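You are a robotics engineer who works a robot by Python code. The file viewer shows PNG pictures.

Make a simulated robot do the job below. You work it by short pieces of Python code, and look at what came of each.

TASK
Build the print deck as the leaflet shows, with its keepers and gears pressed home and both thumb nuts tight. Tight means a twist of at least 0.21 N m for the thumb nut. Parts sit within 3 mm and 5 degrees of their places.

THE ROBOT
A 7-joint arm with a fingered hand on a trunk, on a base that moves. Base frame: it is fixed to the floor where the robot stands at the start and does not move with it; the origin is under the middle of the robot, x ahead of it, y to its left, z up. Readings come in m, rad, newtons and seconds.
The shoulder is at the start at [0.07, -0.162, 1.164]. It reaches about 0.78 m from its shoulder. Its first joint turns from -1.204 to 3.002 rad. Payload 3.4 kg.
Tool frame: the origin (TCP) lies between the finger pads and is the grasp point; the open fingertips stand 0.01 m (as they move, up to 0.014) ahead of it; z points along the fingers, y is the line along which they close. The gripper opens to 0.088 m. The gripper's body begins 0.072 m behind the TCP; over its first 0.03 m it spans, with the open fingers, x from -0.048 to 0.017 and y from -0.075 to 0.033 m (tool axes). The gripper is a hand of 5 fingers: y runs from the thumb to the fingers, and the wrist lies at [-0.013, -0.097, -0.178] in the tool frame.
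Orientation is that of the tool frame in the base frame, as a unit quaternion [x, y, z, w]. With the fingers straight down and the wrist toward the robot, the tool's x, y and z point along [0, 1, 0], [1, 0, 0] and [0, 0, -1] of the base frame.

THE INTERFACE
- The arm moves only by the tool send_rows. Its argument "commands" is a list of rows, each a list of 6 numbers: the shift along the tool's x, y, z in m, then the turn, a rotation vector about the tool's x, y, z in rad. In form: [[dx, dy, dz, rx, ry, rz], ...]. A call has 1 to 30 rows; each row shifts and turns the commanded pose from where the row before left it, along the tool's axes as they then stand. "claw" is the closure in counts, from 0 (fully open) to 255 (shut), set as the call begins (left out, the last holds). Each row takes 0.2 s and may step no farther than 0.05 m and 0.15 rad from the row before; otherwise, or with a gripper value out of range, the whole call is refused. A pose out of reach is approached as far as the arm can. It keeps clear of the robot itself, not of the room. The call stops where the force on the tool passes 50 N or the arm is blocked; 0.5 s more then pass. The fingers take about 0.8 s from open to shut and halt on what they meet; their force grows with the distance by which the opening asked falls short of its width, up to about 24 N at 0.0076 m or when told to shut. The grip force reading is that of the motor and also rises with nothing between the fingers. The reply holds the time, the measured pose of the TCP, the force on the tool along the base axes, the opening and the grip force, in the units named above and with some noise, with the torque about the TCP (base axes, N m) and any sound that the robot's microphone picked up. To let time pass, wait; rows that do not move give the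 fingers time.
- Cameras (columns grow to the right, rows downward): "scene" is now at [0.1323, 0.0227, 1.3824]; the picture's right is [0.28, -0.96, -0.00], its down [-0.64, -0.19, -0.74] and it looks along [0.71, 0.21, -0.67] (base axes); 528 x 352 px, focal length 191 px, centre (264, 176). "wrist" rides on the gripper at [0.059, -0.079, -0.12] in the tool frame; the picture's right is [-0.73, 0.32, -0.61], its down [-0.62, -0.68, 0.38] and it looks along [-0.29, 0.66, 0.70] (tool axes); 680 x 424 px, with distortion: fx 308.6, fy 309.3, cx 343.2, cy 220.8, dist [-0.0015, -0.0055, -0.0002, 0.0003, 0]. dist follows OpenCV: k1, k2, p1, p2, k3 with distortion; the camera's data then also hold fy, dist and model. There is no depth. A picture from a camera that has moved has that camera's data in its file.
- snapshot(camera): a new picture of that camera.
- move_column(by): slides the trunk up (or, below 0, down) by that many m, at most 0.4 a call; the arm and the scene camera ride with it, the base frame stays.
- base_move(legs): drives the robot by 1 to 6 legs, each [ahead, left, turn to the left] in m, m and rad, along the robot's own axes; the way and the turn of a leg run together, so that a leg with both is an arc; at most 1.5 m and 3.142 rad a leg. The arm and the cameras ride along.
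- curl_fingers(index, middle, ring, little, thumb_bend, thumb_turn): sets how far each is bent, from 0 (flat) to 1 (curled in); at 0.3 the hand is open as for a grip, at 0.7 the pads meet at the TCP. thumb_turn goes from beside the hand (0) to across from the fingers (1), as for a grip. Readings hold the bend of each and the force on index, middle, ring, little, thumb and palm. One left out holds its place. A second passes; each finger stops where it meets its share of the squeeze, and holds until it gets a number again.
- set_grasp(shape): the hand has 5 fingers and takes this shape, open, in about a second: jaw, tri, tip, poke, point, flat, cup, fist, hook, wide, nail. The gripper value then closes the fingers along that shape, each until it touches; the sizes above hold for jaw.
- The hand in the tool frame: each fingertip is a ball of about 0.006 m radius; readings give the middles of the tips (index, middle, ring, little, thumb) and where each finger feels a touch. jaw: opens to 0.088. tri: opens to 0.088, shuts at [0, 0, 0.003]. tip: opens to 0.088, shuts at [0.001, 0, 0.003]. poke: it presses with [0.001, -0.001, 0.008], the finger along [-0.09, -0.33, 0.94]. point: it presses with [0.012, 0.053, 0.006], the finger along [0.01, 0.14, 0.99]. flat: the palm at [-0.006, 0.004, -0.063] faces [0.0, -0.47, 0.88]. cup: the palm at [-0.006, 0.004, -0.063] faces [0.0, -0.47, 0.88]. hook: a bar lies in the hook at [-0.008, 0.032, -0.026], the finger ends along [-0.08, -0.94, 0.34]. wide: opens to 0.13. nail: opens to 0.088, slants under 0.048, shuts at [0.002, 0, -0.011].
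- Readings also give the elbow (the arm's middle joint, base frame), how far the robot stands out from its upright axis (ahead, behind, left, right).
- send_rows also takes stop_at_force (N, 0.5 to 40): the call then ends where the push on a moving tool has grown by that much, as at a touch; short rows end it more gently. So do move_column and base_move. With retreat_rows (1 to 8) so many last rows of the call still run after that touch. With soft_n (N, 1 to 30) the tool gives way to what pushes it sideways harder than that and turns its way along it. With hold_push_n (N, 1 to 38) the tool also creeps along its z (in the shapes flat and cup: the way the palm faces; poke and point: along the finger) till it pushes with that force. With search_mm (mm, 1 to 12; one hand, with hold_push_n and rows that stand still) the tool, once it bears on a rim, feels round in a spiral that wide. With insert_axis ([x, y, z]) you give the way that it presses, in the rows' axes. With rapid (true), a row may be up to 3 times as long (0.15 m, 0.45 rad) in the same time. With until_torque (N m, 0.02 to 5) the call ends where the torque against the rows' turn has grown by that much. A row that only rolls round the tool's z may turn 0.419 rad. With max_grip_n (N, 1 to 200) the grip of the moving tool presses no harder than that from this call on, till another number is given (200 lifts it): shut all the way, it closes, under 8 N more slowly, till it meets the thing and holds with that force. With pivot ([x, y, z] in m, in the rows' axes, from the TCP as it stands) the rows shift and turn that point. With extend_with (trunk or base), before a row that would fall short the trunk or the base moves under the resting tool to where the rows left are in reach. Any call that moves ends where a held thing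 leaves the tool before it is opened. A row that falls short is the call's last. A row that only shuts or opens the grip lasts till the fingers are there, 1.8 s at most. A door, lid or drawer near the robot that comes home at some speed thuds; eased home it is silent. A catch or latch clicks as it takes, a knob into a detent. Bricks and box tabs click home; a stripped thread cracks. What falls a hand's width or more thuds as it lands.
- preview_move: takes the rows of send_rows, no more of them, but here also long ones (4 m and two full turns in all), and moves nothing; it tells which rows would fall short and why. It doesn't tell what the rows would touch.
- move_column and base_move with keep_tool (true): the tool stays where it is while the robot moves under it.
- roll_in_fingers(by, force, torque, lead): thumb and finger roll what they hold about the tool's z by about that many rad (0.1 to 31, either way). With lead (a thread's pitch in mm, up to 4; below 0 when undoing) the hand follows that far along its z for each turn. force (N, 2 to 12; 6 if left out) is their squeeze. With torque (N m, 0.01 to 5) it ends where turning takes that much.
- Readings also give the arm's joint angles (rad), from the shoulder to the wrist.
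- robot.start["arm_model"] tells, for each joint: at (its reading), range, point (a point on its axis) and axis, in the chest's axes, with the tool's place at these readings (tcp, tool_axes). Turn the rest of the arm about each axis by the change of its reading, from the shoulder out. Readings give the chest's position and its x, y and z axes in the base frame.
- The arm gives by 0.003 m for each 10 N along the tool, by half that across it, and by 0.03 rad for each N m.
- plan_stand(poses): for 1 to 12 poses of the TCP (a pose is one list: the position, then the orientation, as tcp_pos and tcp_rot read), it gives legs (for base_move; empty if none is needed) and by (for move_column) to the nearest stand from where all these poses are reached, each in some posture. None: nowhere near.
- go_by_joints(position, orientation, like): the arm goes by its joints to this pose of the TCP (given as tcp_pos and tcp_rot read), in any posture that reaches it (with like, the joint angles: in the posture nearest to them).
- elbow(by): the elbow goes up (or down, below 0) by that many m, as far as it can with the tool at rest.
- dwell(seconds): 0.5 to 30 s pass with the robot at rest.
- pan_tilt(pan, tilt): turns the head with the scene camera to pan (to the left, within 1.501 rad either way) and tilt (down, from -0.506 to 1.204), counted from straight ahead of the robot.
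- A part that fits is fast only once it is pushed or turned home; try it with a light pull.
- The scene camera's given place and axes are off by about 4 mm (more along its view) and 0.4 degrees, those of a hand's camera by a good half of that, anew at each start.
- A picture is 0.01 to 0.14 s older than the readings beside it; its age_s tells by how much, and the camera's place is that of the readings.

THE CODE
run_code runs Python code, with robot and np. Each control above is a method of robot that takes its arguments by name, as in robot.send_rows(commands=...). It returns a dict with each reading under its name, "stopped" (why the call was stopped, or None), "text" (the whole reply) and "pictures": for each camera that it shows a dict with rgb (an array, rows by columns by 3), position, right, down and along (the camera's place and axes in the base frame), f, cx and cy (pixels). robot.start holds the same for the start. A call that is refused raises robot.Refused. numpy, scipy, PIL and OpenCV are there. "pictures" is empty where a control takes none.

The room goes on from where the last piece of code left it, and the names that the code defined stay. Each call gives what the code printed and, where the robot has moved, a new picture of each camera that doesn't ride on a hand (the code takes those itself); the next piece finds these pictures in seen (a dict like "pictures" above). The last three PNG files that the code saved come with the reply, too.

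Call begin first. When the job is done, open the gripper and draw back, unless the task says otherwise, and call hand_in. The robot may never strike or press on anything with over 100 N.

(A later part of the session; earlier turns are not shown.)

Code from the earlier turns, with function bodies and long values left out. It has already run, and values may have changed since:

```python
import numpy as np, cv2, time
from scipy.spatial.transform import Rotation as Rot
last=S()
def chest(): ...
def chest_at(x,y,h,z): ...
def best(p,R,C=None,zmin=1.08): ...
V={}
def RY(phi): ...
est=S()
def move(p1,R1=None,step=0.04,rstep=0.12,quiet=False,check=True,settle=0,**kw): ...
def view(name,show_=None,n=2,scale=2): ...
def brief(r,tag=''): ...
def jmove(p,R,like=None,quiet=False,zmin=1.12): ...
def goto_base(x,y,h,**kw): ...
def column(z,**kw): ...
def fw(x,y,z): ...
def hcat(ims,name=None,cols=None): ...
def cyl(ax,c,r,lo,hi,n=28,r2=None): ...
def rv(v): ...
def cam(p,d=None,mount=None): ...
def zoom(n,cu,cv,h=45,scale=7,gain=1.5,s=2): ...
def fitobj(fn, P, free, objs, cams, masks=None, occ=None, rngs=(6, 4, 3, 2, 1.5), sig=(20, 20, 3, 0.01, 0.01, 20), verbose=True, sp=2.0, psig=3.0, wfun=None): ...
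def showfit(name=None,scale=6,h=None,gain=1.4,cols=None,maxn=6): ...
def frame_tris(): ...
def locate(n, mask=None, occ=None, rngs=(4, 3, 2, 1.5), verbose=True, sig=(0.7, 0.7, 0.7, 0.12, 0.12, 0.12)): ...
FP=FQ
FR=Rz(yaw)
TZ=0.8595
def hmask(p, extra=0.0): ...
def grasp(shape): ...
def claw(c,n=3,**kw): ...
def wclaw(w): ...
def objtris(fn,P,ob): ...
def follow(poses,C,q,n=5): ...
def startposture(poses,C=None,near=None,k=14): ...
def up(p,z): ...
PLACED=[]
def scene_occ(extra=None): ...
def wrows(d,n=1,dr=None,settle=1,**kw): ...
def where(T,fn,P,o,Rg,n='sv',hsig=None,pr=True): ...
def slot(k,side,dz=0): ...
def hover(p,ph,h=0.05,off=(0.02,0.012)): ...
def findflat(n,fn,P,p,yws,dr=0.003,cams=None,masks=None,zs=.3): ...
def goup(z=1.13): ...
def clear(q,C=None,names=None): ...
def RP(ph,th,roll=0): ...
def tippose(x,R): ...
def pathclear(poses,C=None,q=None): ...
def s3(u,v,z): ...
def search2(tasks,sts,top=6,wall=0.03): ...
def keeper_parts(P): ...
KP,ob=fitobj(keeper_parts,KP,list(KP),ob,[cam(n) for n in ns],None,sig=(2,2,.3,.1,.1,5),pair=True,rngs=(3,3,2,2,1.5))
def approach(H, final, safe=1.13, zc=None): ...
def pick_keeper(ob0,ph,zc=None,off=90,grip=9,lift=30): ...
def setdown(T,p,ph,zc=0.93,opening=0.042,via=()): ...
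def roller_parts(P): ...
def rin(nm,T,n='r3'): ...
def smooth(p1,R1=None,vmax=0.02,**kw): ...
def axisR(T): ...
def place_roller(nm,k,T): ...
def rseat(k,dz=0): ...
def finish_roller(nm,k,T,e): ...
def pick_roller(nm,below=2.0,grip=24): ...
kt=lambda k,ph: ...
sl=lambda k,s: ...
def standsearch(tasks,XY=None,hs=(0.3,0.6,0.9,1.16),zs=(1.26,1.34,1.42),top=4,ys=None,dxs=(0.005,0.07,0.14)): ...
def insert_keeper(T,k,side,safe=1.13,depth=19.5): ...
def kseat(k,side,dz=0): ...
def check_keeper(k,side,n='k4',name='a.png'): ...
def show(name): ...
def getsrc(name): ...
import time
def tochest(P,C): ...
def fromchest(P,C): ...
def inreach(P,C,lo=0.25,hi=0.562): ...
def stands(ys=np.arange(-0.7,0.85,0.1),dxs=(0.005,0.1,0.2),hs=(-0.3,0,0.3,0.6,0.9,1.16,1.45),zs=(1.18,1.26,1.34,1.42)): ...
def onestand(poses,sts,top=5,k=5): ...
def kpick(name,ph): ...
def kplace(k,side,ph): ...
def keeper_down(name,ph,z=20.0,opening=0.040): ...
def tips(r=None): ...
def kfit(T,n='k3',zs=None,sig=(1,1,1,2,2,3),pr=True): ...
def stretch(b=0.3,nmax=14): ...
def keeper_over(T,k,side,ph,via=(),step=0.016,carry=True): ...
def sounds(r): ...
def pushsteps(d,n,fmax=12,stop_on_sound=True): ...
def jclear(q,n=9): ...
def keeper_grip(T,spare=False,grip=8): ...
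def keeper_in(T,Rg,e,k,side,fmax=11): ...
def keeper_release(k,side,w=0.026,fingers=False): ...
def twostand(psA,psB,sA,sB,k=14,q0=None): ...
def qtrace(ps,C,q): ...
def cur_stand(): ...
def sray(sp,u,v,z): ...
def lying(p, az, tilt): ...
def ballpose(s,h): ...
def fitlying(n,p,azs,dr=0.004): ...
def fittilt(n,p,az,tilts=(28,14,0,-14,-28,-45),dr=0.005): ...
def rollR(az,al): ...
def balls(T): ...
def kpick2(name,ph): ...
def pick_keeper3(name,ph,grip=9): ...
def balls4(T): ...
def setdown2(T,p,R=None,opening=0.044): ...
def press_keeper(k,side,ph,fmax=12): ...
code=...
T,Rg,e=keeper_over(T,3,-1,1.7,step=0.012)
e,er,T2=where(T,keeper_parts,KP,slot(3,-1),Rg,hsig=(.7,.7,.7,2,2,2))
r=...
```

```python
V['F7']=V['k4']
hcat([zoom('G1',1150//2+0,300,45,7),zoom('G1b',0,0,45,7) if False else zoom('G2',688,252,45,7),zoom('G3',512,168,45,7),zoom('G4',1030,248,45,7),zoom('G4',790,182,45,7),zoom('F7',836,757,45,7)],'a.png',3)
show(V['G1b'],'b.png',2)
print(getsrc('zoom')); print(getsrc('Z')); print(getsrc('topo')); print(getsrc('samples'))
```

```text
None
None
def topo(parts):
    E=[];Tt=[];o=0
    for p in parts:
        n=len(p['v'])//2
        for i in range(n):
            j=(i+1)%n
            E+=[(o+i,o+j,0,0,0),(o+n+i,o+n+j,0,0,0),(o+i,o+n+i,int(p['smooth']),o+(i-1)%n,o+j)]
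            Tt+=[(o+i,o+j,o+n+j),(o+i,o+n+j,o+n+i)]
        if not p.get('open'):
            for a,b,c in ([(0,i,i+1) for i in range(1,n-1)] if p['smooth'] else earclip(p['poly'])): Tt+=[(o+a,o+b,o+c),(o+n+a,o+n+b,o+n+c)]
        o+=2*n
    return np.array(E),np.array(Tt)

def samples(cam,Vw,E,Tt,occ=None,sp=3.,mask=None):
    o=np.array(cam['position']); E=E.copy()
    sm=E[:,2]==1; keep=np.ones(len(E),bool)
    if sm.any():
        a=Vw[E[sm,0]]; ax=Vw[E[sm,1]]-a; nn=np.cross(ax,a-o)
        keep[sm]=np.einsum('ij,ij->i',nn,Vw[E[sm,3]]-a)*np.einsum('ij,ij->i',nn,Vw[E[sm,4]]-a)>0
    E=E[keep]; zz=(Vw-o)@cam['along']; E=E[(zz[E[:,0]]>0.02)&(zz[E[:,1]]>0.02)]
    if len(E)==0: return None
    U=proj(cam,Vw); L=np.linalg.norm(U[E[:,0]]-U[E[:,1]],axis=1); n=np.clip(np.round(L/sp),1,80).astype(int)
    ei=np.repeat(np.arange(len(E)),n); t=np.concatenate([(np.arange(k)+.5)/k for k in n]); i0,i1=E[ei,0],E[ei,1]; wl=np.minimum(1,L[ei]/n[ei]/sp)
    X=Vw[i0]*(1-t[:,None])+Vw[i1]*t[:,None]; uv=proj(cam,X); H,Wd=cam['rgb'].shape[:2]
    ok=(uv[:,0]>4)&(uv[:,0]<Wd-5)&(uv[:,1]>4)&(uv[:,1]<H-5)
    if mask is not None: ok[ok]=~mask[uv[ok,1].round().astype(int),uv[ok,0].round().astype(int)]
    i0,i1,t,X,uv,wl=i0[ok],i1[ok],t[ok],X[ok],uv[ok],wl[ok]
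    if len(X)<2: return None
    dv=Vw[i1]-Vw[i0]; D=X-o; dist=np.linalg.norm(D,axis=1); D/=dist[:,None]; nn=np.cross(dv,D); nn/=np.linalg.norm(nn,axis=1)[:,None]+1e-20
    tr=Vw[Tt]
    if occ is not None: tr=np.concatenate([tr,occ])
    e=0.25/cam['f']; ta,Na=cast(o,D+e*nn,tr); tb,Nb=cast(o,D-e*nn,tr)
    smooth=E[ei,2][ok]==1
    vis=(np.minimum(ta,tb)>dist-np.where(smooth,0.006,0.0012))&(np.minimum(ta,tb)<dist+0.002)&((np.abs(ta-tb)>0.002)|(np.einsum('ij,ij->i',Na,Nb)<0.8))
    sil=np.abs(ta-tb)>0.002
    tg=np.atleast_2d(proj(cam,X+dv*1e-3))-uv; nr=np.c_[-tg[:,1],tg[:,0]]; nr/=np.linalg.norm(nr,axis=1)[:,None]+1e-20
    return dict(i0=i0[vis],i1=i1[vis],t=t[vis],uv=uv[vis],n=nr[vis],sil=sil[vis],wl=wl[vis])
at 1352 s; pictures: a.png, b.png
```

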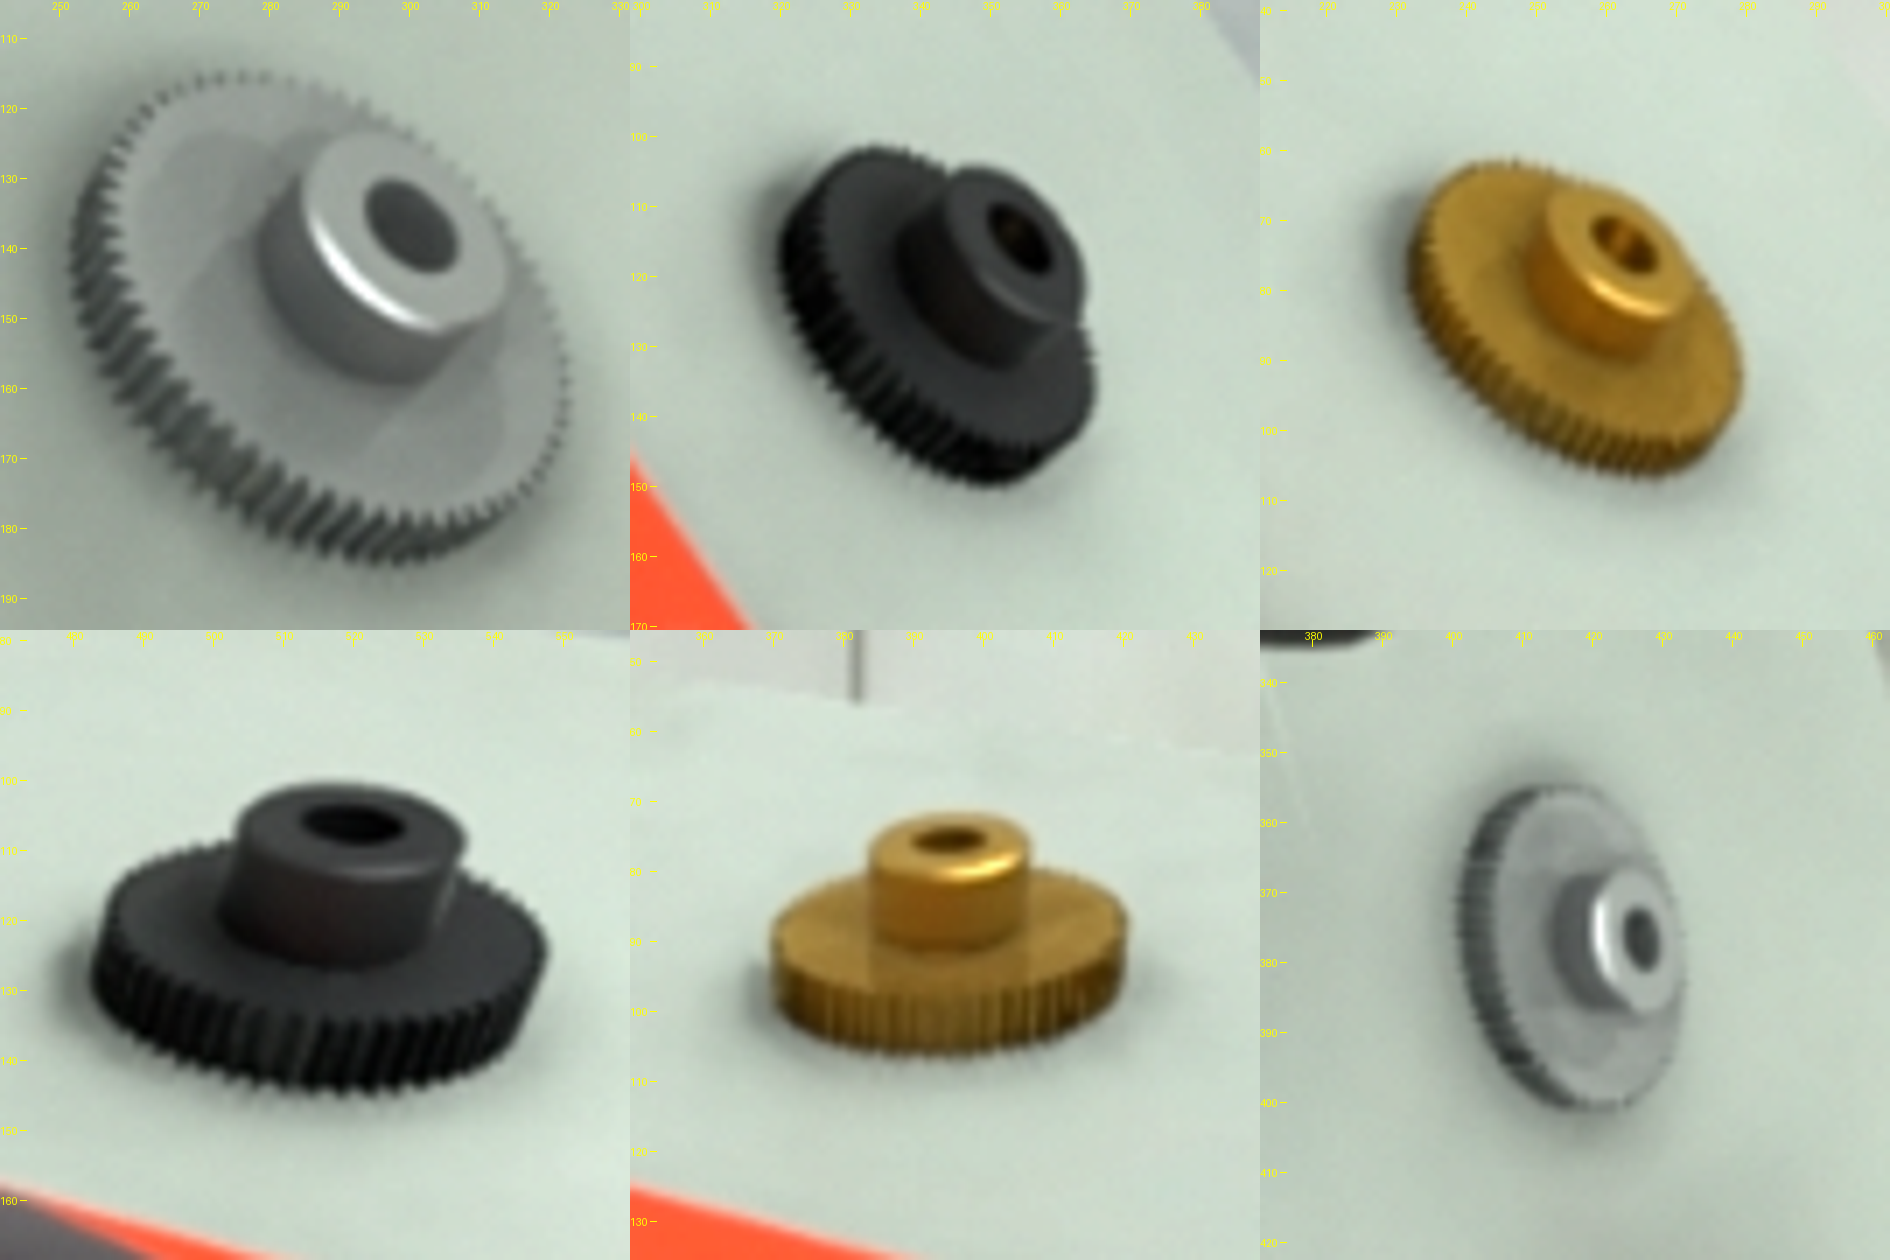

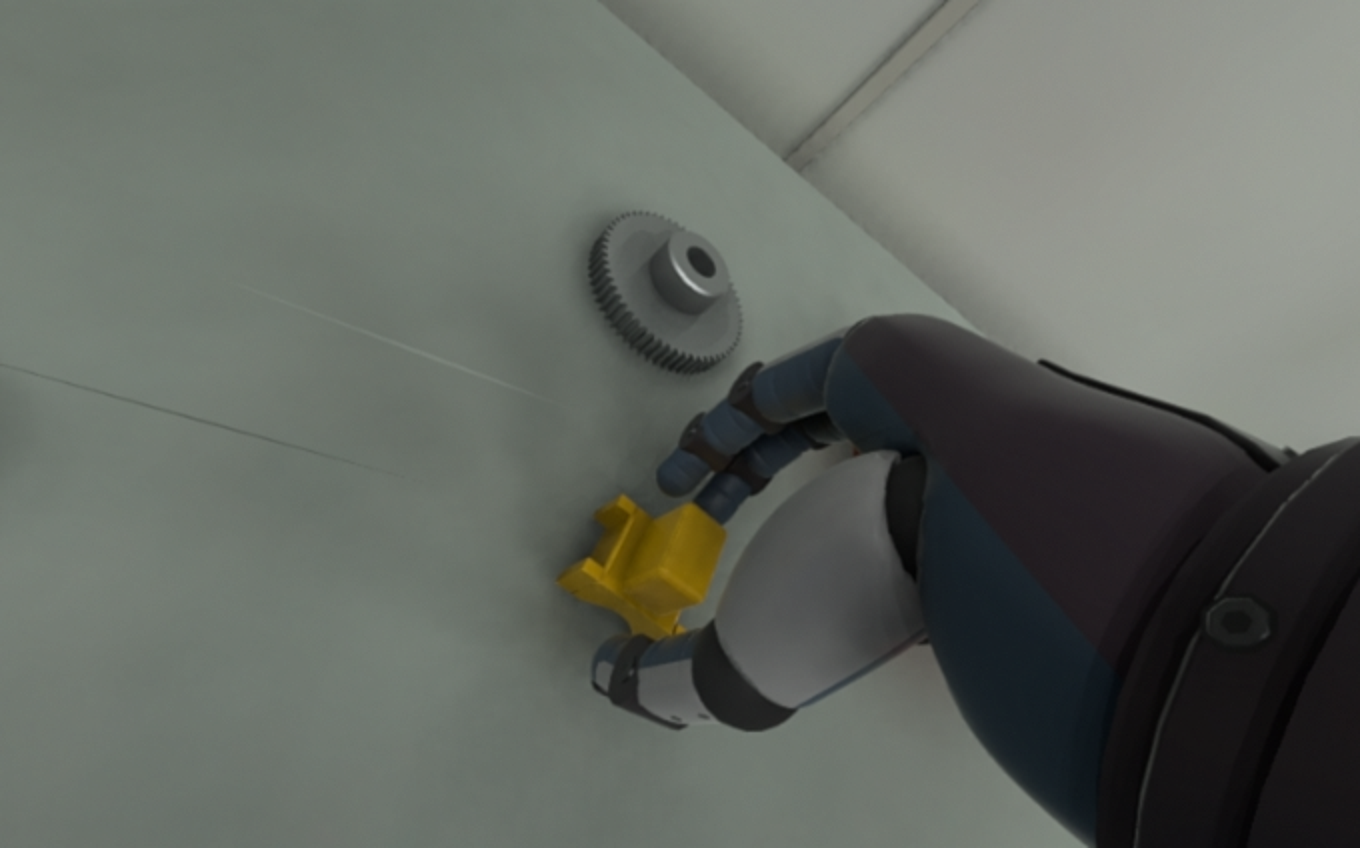

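```python
code='''
def opn(p): p['open']=True; return p
def gear_parts(P):
    c=(0,0); n=32
    return [cyl('z',c,P['R'],0,P['t'],n=40),opn(cyl('z',c,P['rh'],P['t']-0.01,P['H']-0.7,n=n)),opn(cyl('z',c,P['rh'],P['H']-0.7,P['H'],n=n,r2=P['rh']-0.7)),opn(cyl('z',c,P['rh']-0.7,P['H'],P['H']+1e-4,n=n,r2=P['rb'])),opn(cyl('z',c,P['rb'],P['t'],P['H'],n=n))]
def bp(n,u,v,z):
    c=cam(n); d=np.array(c['along'])+np.array(c['right'])*(u/2-c['cx'])/c['f']+np.array(c['down'])*(v/2-c['cy'])/c['f']; o=np.array(c['position']); return o+d*(z-o[2])/d[2]
'''
open('h37.py','w').write(code); exec(code,globals())
GP={}; GO={}; ims=[]
for nm,R0,views,uv in [('grey',31,['G1','G1b','F7'],(601,274)),('black',26,['G2','G3','G4','G5'],(707,230)),('brass',29,['G3','G4','G5'],(526,147))]:
    p=up(bp(views[0],*uv,TZ+0.024),TZ); P=dict(R=R0,t=10,rh=13,H=24,rb=6.2)
    cams=[cam(v) for v in views]; masks=[hmask(v) for v in views]; obs=[(p,np.eye(3))]*len(views)
    for it in range(2): P,obs=fitobj(gear_parts,P,['R','t','rh','H','rb'],obs,cams,masks,sig=(20,20,.3,.01,.01,.01),pair=True,verbose=it==1)
    GP[nm]=P; GO[nm]=np.mean([o[0] for o in obs],0); print(nm,[o[0].round(4).tolist() for o in obs]); ims.append(showfit(None,scale=5,h=42,cols=4))
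hcat(ims,'a.png',1)
```

```text
fit score 0.85 [(386, 0.32), (408, 0.3), (261, 0.29)] {'R': 29.8, 't': 10.2, 'rh': 12.97, 'H': 22.9, 'rb': 5.92}
grey [[1.0739, -0.001, 0.8595], [1.0727, -0.0018, 0.8597], [1.0725, -0.0012, 0.8594]]
 fit score 0.84 [(273, 0.26), (269, 0.24), (314, 0.21), (197, 0.25)] {'R': 25.33, 't': 9.47, 'rh': 12.99, 'H': 22.25, 'rb': 5.63}
black [[0.6908, -0.3713, 0.8596], [0.6912, -0.3687, 0.8594], [0.6907, -0.3693, 0.8596], [0.6902, -0.3707, 0.8595]]
 fit score 0.88 [(273, 0.2), (263, 0.26), (263, 0.2)] {'R': 28.28, 't': 9.64, 'rh': 13.24, 'H': 22.33, 'rb': 5.63}
brass [[0.8264, -0.3851, 0.8594], [0.8263, -0.3855, 0.8596], [0.8262, -0.3869, 0.8595]]
at 1352 s; pictures: a.png
```

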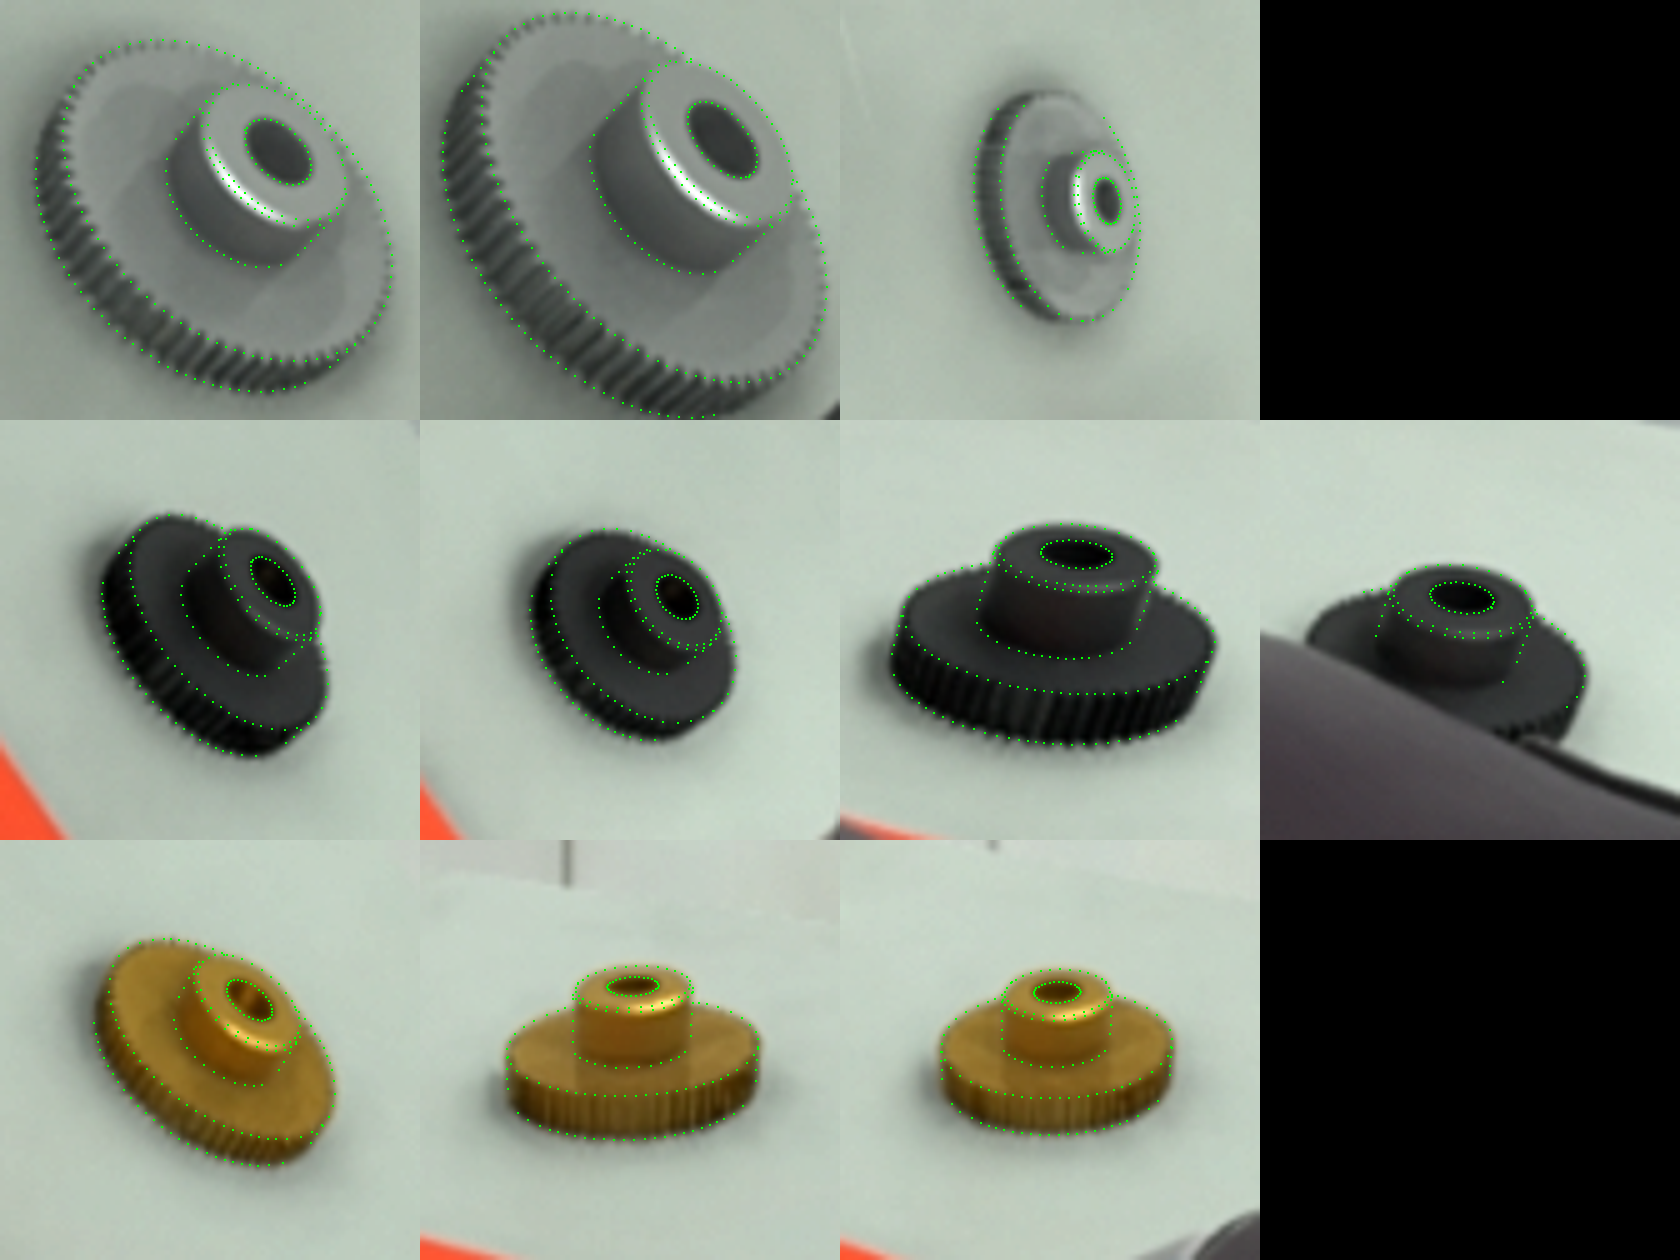

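```python
goup(1.15)
for nm in GP: GP[nm].update(t=9.8,rh=13.0,H=22.4,rb=5.85)
code='''
def gpos(k,y): return fw(FP['c%d'%k],-y,FP['z%d'%k]+14)
def Rside(ga):
    y=np.array([np.cos(np.radians(ga)),0,-np.sin(np.radians(ga))]); z=np.array([0,1.,0]); return FR@np.c_[np.cross(y,z),y,z]
'''
open('h38.py','w').write(code); exec(code,globals())
t0=time.time(); sts=stands(ys=np.arange(-0.8,0.0,0.1),dxs=(0.003,0.08),hs=(0,0.3,0.6,0.9,1.2,1.45),zs=(1.1,1.18,1.26,1.34,1.42)); res=[]
for ga in (30,50,70,90):
    for s in sts:
        C_=chest_at(*s); P=[(gpos(1,152),Rside(ga)),(gpos(3,200),Rside(ga))]
        if not all(inreach(a,C_) for a in P): continue
        mm=min(best(*a,C_,zmin=1.0)[1] for a in P)
        if mm>0.2: res.append((round(float(mm),2),ga,s,best(*P[0],C_,zmin=1.0)[0].round(2)))
res.sort(key=lambda a:-a[0]); print(len(res),time.time()-t0)
for ga in (30,50,70,90):
    for a in [b for b in res if b[1]==ga][:5]: print(a)
RES=res
```

```text
739 4.030714273452759
(1.0, 30, (0.226, -0.1, 0.6, 1.34), array([ 0.25,  0.79, -1.06,  1.51, -1.5 , -0.36, -1.94]))
(0.96, 30, (0.226, -0.1, 0.3, 1.34), array([ 0.67,  0.55, -1.57,  1.35, -1.46, -0.38, -1.85]))
(0.95, 30, (0.228, -0.2, 0.9, 1.34), array([ 0.  ,  0.68, -0.61,  1.51,  1.91,  0.33,  0.82]))
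(0.93, 30, (0.151, -0.2, 1.2, 1.34), array([-0.2 ,  0.94, -0.47,  1.35, -1.57, -0.47, -1.63]))
(0.93, 30, (0.149, -0.1, 0.6, 1.26), array([ 0.82,  0.98, -1.59,  1.58, -1.22, -0.43, -1.83]))
(0.99, 50, (0.226, -0.1, 0.3, 1.34), array([ 0.74,  0.59, -1.57,  1.41, -0.97, -0.15, -2.01]))
(0.97, 50, (0.156, -0.4, 1.45, 1.26), array([ 0.39,  1.24, -1.02,  1.41, -0.51, -0.41, -1.89]))
(0.95, 50, (0.151, -0.2, 1.2, 1.34), array([-0.08,  1.13, -0.73,  1.41, -1.41, -0.38, -1.29]))
(0.94, 50, (0.153, -0.3, 1.2, 1.26), array([ 0.68,  1.23, -1.41,  1.57, -0.64, -0.45, -1.81]))
(0.93, 50, (0.23, -0.3, 0.9, 1.34), array([ 0.69,  0.71, -1.46,  1.37, -0.66, -0.49, -2.05]))
(1.01, 70, (0.233, -0.4, 1.45, 1.34), array([ 0.58,  1.12, -1.43,  1.36, -0.72, -0.4 , -1.3 ]))
(0.99, 70, (0.23, -0.3, 1.2, 1.34), array([ 0.66,  1.09, -1.56,  1.52, -0.78, -0.42, -1.39]))
(0.99, 70, (0.153, -0.3, 1.2, 1.26), array([ 0.78,  1.27, -1.47,  1.53, -0.56, -0.15, -1.57]))
(0.98, 70, (0.23, -0.3, 0.9, 1.34), array([ 0.82,  0.76, -1.59,  1.37, -0.43, -0.27, -1.88]))
(0.93, 70, (0.151, -0.2, 0.9, 1.26), array([ 0.37,  1.05, -0.79,  1.59, -1.92,  0.28, -0.62]))
(1.05, 90, (0.23, -0.3, 1.2, 1.34), array([ 0.6 ,  1.11, -1.42,  1.45, -1.52, -0.12, -0.41]))
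(1.0, 90, (0.228, -0.2, 0.9, 1.34), array([ 0.64,  1.02, -1.43,  1.52, -0.21,  0.06, -1.91]))
(0.95, 90, (0.235, -0.5, 1.45, 1.18), array([ 0.99,  1.19, -1.32,  1.41, -1.91,  0.33,  0.21]))
(0.91, 90, (0.233, -0.4, 0.9, 1.18), array([ 1.24,  0.7 , -1.59,  1.43, -1.93,  0.39,  0.16]))
(0.91, 90, (0.233, -0.4, 1.45, 1.34), array([ 0.63,  1.14, -1.46,  1.28, -1.57, -0.18, -0.16]))
at 1353 s; pictures: scene
```

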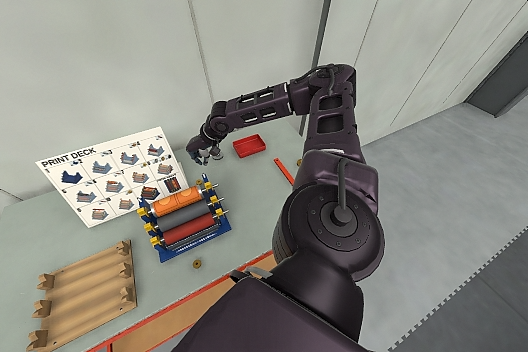

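```python
def gearpath(nm,k,ph,ga):
    g=GO[nm]; R0=RY(ph); R1=Rside(ga); H=hover(g,ph,h=0.075)
    Rm=rv(Rot.from_matrix(R1@R0.T).as_rotvec()*0.5)@R0; pre=gpos(k,215)
    return [H,(up(g,TZ+0.019),R0),(up(g,0.925),R0),(up((g+pre)/2,0.935),Rm),(pre,R1),(gpos(k,150),R1)]
res=[]; t0=time.time()
for s in [(0.226,-0.1,0.3,1.34),(0.226,-0.1,0.6,1.34),(0.228,-0.2,0.3,1.34),(0.228,-0.2,0.6,1.34),(0.228,-0.2,0.6,1.26),(0.23,-0.3,0.9,1.34),(0.23,-0.3,0.6,1.26),(0.23,-0.3,0.9,1.26),(0.153,-0.3,1.2,1.26),(0.151,-0.2,0.9,1.26),(0.15,-0.2,0.6,1.26)]:
    C_=chest_at(*s)
    for ph in (-30,0,30):
        for ga in (35,55):
            out=[]
            for nm,k in (('black',1),('brass',2)):
                ps_=gearpath(nm,k,ph,ga)
                if not all(inreach(a,C_) for a in ps_): break
                q,m_=startposture(ps_,C_,k=4)
                if q is None or m_<0.2: break
                out.append((m_,qtrace(ps_,C_,q)[:,5]))
            if len(out)==2: res.append((min(o[0] for o in out),s,ph,ga,out[0][1].tolist(),out[1][1].tolist()))
res.sort(key=lambda a:-a[0]); print(time.time()-t0)
for a in res[:14]: print(a)
```

```text
8.511139869689941
(0.39, (0.226, -0.1, 0.6, 1.34), 30, 35, [0.46, 0.43, 0.42, 0.25, 0.4, 0.31], [0.37, 0.35, 0.29, 0.31, 0.11, -0.07])
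(0.38, (0.226, -0.1, 0.6, 1.34), 30, 55, [0.46, 0.43, 0.42, 0.07, 0.06, -0.24], [-0.68, -0.64, -0.61, -0.68, -0.35, -0.37])
(0.34, (0.153, -0.3, 1.2, 1.26), 30, 35, [0.67, 0.7, 0.64, 0.42, 0.77, 0.7], [0.68, 0.52, 0.59, 0.53, 0.43, 0.37])
(0.31, (0.228, -0.2, 0.3, 1.34), 30, 55, [-0.38, -0.41, -0.44, -0.25, -0.15, -0.19], [-0.57, -0.48, -0.57, -0.75, -0.51, -0.49])
(0.24, (0.228, -0.2, 0.3, 1.34), 30, 35, [-0.38, -0.41, -0.44, -0.23, -0.04, -0.07], [-0.57, -0.48, -0.57, -0.58, -0.26, -0.25])
(0.23, (0.226, -0.1, 0.3, 1.34), -30, 35, [-1.16, -1.1, -1.19, -0.82, -0.24, 0.08], [-0.81, -0.68, -0.78, -0.36, 0.08, -0.03])
at 1353 s; pictures: none, as the robot has not moved
```

```python
res=[]; t0=time.time()
for s in stands(ys=np.arange(-0.5,0.05,0.1),dxs=(0.003,0.08,0.16),hs=(0,0.3,0.6,0.9,1.2),zs=(1.18,1.26,1.34,1.42)):
    C_=chest_at(*s)
    for ph in (-30,0,30):
        ga=88; ps_=gearpath('black',1,ph,ga)
        if not all(inreach(a,C_) for a in ps_): continue
        if min(best(*ps_[1],C_,zmin=1.05)[1],best(*ps_[-1],C_,zmin=1.05)[1])<0.4: continue
        q,m_=startposture(ps_,C_,k=4)
        if q is None or m_<0.25: continue
        res.append((m_,s,ph,ga,q.round(2).tolist(),qtrace(ps_,C_,q)[:,5].tolist()))
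res.sort(key=lambda a:-min(a[0],abs(a[5][-1]),abs(a[5][-2]),abs(a[5][1]))); print(time.time()-t0)
for a in res[:8]: print(a)
```

```text
34.06082081794739
(0.53, (0.149, -0.1, 1.2, 1.34), -30, 88, [-0.53, 1.65, -1.59, 1.68, -0.5, -0.78, -2.31], [-0.78, -0.66, -0.7, -0.45, -0.81, -0.61])
(0.5, (0.149, -0.1, 0.6, 1.26), -30, 88, [0.69, 1.83, -1.49, 2.02, 0.51, -0.87, 2.02], [-0.87, -0.86, -0.9, -0.88, -0.57, -0.5])
(0.49, (0.224, -0.0, 0.3, 1.34), -30, 88, [0.07, 1.59, -1.01, 1.83, 0.22, -0.72, 2.05], [-0.72, -0.72, -0.75, -0.91, -0.86, -0.78])
(0.48, (0.226, -0.1, 0.3, 1.42), 0, 88, [0.13, 1.3, -1.07, 1.67, -0.06, -0.51, 1.74], [-0.51, -0.46, -0.54, -0.7, -0.74, -0.68])
(0.43, (0.226, -0.1, 1.2, 1.42), -30, 88, [-0.28, 1.36, -1.83, 1.62, -0.37, -0.98, -2.43], [-0.98, -0.84, -0.91, -0.47, -0.84, -0.66])
(0.46, (0.149, -0.1, 0.6, 1.18), 30, 88, [1.43, 2.04, -1.75, 1.73, 1.82, -0.65, -0.38], [-0.65, -0.43, -0.58, -0.92, -0.51, -0.42])
(0.45, (0.149, -0.1, 0.6, 1.26), 0, 88, [0.9, 1.9, -1.72, 1.89, 0.48, -0.38, 1.51], [-0.38, -0.42, -0.45, -0.75, -0.53, -0.44])
(0.42, (0.149, -0.1, 1.2, 1.42), 0, 88, [-0.49, 1.3, -1.67, 1.18, -0.88, -0.91, -2.36], [-0.91, -0.75, -0.85, -0.57, -0.96, -0.79])
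at 1353 s; pictures: none, as the robot has not moved
```

```python
grasp('tri'); claw(wclaw(0.046),3,max_grip_n=14)
goto_base(0.15,-0.1,0.6); column(1.26,keep_tool=True)
ga=88; php=-30; ps_=gearpath('black',1,php,ga)
ps2=[(up(ps_[0][0],1.12),ps_[0][1])]+ps_
q,m_=startposture(ps2,k=24,near=np.array([0.69,1.83,-1.49,2.02,0.51,-0.87,2.02])); print(q,m_,jclear(q)); print(pathclear(ps2,chest(),q)[:2]); print(qtrace(ps2,chest(),q))
jmove(*ps2[0],like=q,quiet=True); move(*ps_[0],settle=1,quiet=True); view('k1')
ob,sc=findflat('k1',gear_parts,GP['black'],GO['black'],[0]); GO['black']=ob[0]
move(up(ps_[3][0],0.96),ps_[3][1],quiet=True); move(gpos(2,225),Rside(ga),settle=1,quiet=True); view('S1','a.png'); print(last.r['joint angles'])
```

```text
base [0.1505, -0.1005, 0.595] [0.7259, -0.1104, 1.1508] None
column [0.1536, -0.1006, 1.2631] [0.7262, -0.1106, 1.1517] None
[ 0.7141  2.2083 -1.027   2.1749  1.1492 -0.9978  1.5148] 0.36 {'frame': (0.27, 'hand'), 'leaf': (0.433, 'hand'), 'rollers': (0.264, 'hand'), 'table': (0.256, 'hand'), 'wall': (0.497, 'hand')}
(0.41, {'frame': (0.065, 'hand'), 'leaf': (0.282, 'hand'), 'rollers': (0.042, 'hand'), 'table': (0.037, 'hand'), 'wall': (0.482, 'cam')})
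[[ 0.71  2.21 -1.03  2.17  1.15 -1.    1.51]
 [ 0.71  1.83 -1.52  2.04  0.49 -0.88  2.03]
 [ 0.69  1.64 -1.58  1.86  0.41 -0.86  2.11]
 [ 0.74  1.75 -1.5   1.96  0.53 -0.91  1.98]
 [ 0.86  1.51 -1.32  1.76  1.5  -0.87  1.85]
 [ 0.69  1.12 -1.19  1.48  2.3  -0.55  1.7 ]
 [ 0.83  0.98 -1.31  1.45  2.14 -0.48  1.91]]
 found [ 0.6907 -0.3691  0.8597] yaw 0.18 score 0.66
[0.738, 1.108, -1.089, 1.375, 2.25, -0.717, 1.754]
at 1372 s; pictures: scene, a.png
```

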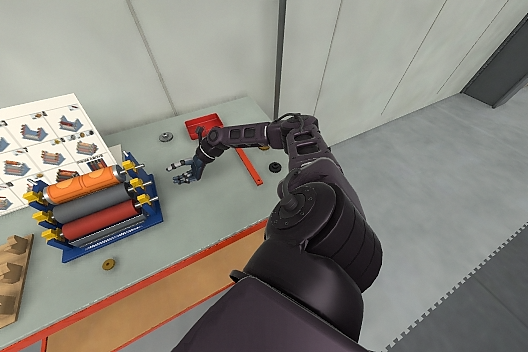

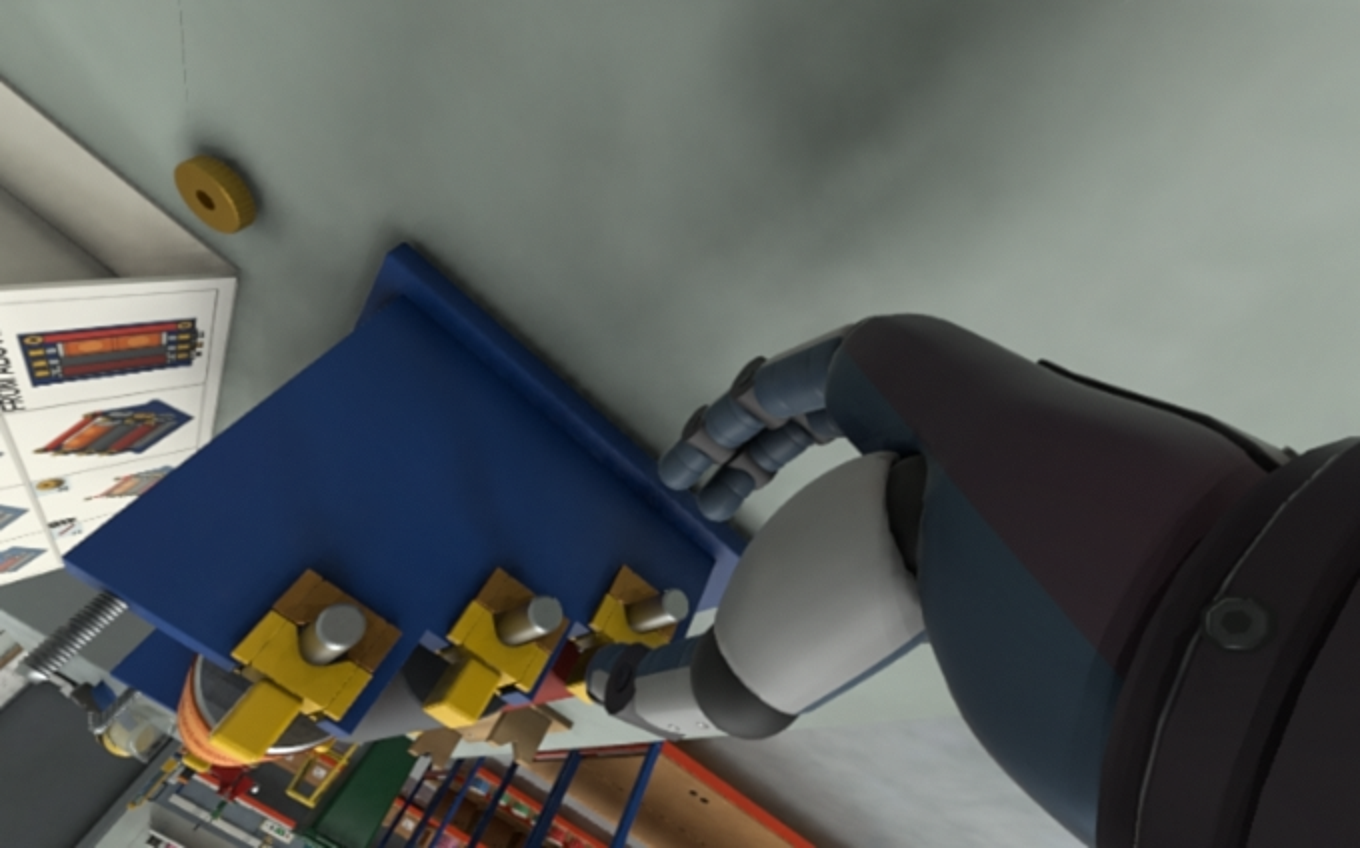

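```python
code='''
def stub_parts(P): return [cyl('y',(0,0),P['r'],1.0,23,n=24),cyl('y',(0,0),P['r']-P['c'],0,1.0,n=24,r2=P['r'])]
'''
exec(code,globals()); SP=dict(r=5.9,c=0.7)
names=[]
for k in (3,2,1):
    move(gpos(k,190),Rside(ga),settle=2,quiet=True,stop_at_force=4,step=0.02); n_='S%d'%k; view(n_); names.append(n_); print(k,last.r['contact_force'],last.r['stopped'])
    locate(n_,hmask(n_,0.001),occ=scene_occ(),sig=(1.5,1.5,1.5,.15,.15,.15))
move(gpos(1,225)+[0,0,0.02],Rside(ga),quiet=True)
ims=[]
for k in (1,2,3):
    cams=[cam(n_) for n_ in names]; masks=[hmask(n_,0.001) for n_ in names]
    _,ob=fitobj(stub_parts,SP,[],[(gpos(k,155.4),FR)],cams,masks,sig=(3,3,3,.01,.01,.01),rngs=(4,3,2,1.5)); print('shaft',k,(FR.T@(ob[0][0]-gpos(k,155.4))*1000).round(2),fitobj.sd[:3].round(2)); ims.append(showfit(None,scale=6,h=32,cols=3))
hcat(ims,'a.png',1); show(V['S1'],'b.png',2)
```

```text
3 [0.5, -0.1, 0.9] None
 locate S3 [-0.07  0.89  0.24  0.07  0.07  0.02] n 364 med 0.28
2 [0.3, -0.7, -0.1] None
 locate S2 [ 1.23 -0.07  0.24 -0.01  0.03 -0.  ] n 460 med 0.27
1 [0.3, -0.1, -0.3] None
 locate S1 [ 0.75 -0.07 -0.07  0.   -0.02 -0.03] n 377 med 0.25
 fit score 0.84 [(16, 0.24), (71, 0.3)] {}
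shaft 1 [-0.81 -1.35 -0.35] [0.76 1.7  0.94]
 fit score 0.72 [(12, 0.1), (69, 0.36), (128, 0.25)] {}
shaft 2 [-0.81 -1.25 -0.37] [0.15 0.59 0.23]
 fit score 0.73 [(69, 0.34), (129, 0.47), (154, 0.23)] {}
shaft 3 [ 0.29 -1.61  0.14] [0.05 0.22 0.05]
at 1382 s; pictures: scene, a.png, b.png
```

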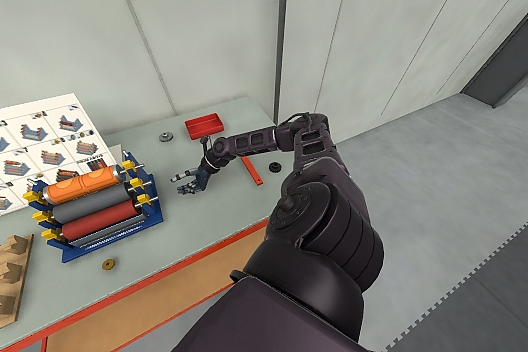

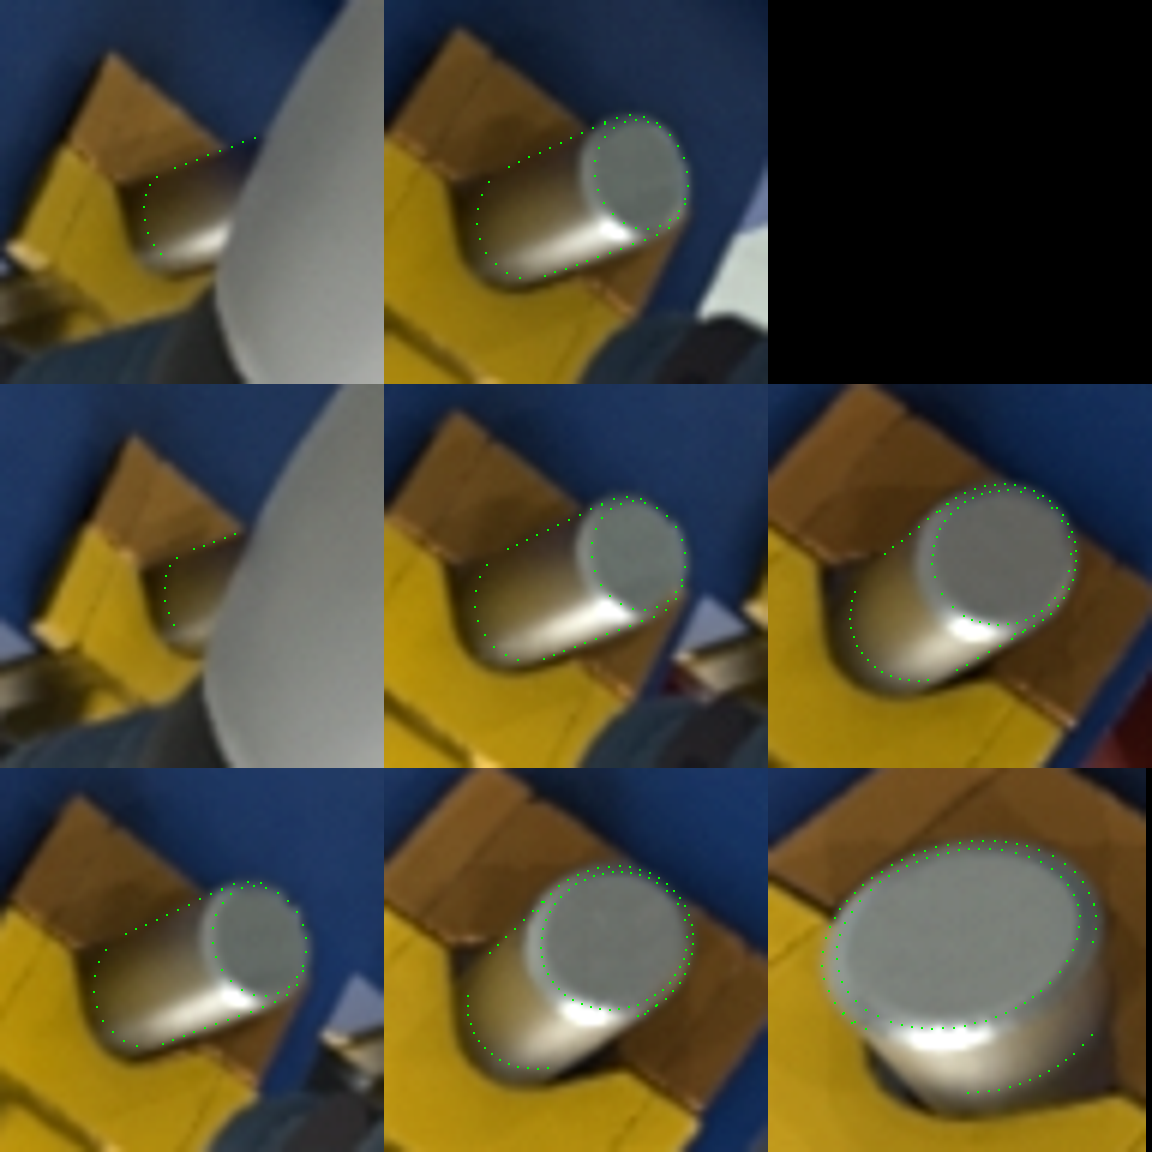

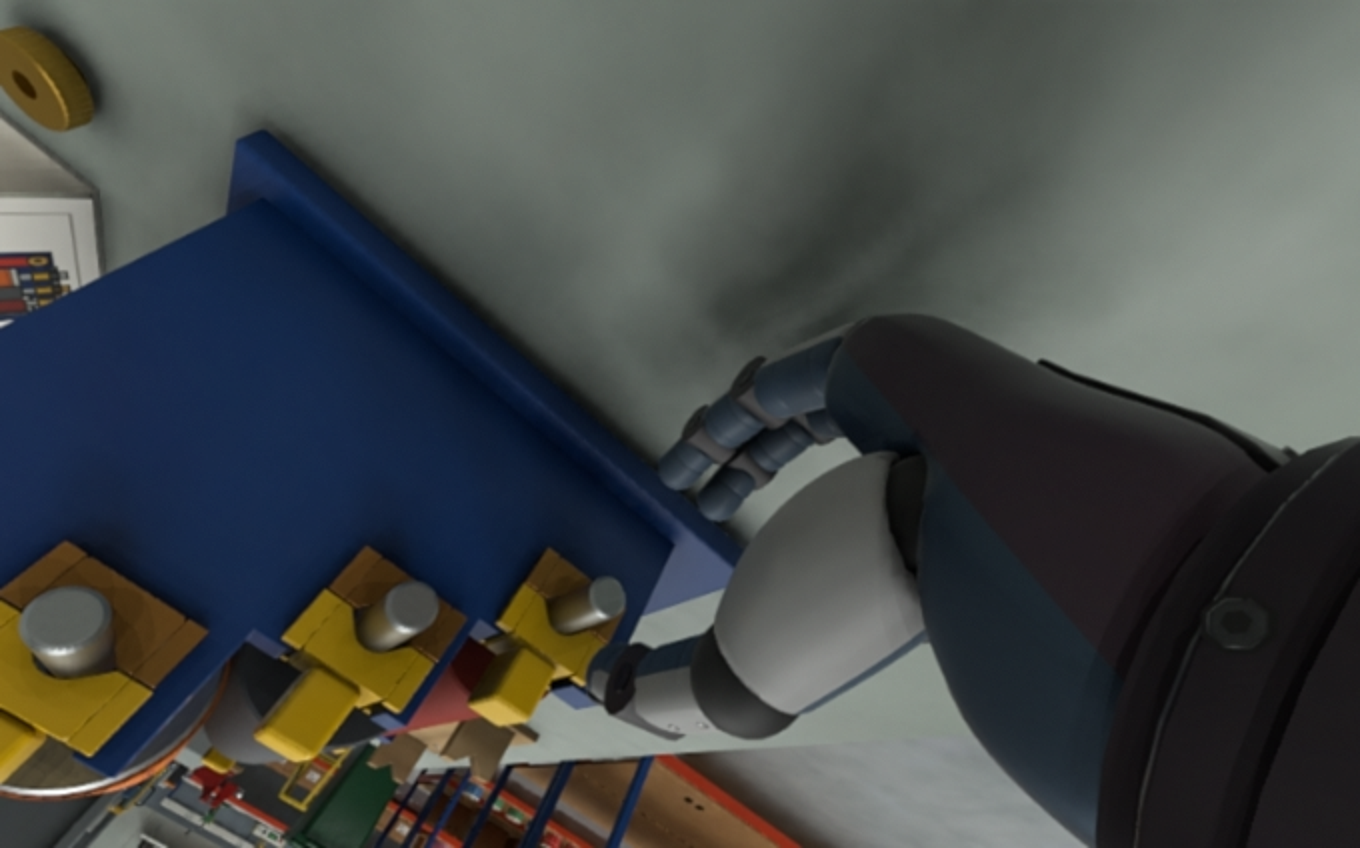

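```python
def stub_parts(P): return [opn(cyl('y',(0,0),P['r'],P['c'],40,n=32)),cyl('y',(0,0),P['r']-P['c'],0,P['c'],n=32,r2=P['r'])]
occK=np.concatenate([objtris(*a) for a in PLACED if a[0].__name__ in ('keeper_parts','block_parts')]+[frame_tris()])
SP=dict(r=6.0,c=0.6); cams=[cam(n_) for n_ in names]; masks=[hmask(n_,0.001) for n_ in names]
obs=[(gpos(k,156),FR) for k in (1,2,3)]
for it in range(2): SP,obs=fitobj(stub_parts,SP,['r','c'],obs,cams,masks,occ=occK,sig=(3,3,3,.01,.01,.01),rngs=(3,2,1.5))
for k in (1,2,3): print('shaft',k,(FR.T@(obs[k-1][0]-gpos(k,155.4))*1000).round(2),fitobj.sd[2+6*(k-1):5+6*(k-1)].round(2))
showfit('a.png',scale=6,h=32,cols=4,maxn=8)
```

```text
fit score 0.89 [(12, 0.17), (123, 0.14), (10, 0.17), (124, 0.35), (119, 0.2), (123, 0.31), (108, 0.52), (200, 0.08)] {'r': 6.05, 'c': -0.01}
 fit score 0.9 [(12, 0.17), (123, 0.14), (10, 0.16), (123, 0.36), (119, 0.19), (123, 0.33), (108, 0.53), (200, 0.08)] {'r': 6.04, 'c': -0.02}
shaft 1 [-0.44 -0.94  0.21] [0.61 1.46 0.79]
shaft 2 [-0.71 -0.09 -0.24] [0.1  0.39 0.16]
shaft 3 [ 0.22 -0.12  0.08] [0.04 0.16 0.04]
at 1382 s; pictures: a.png
```

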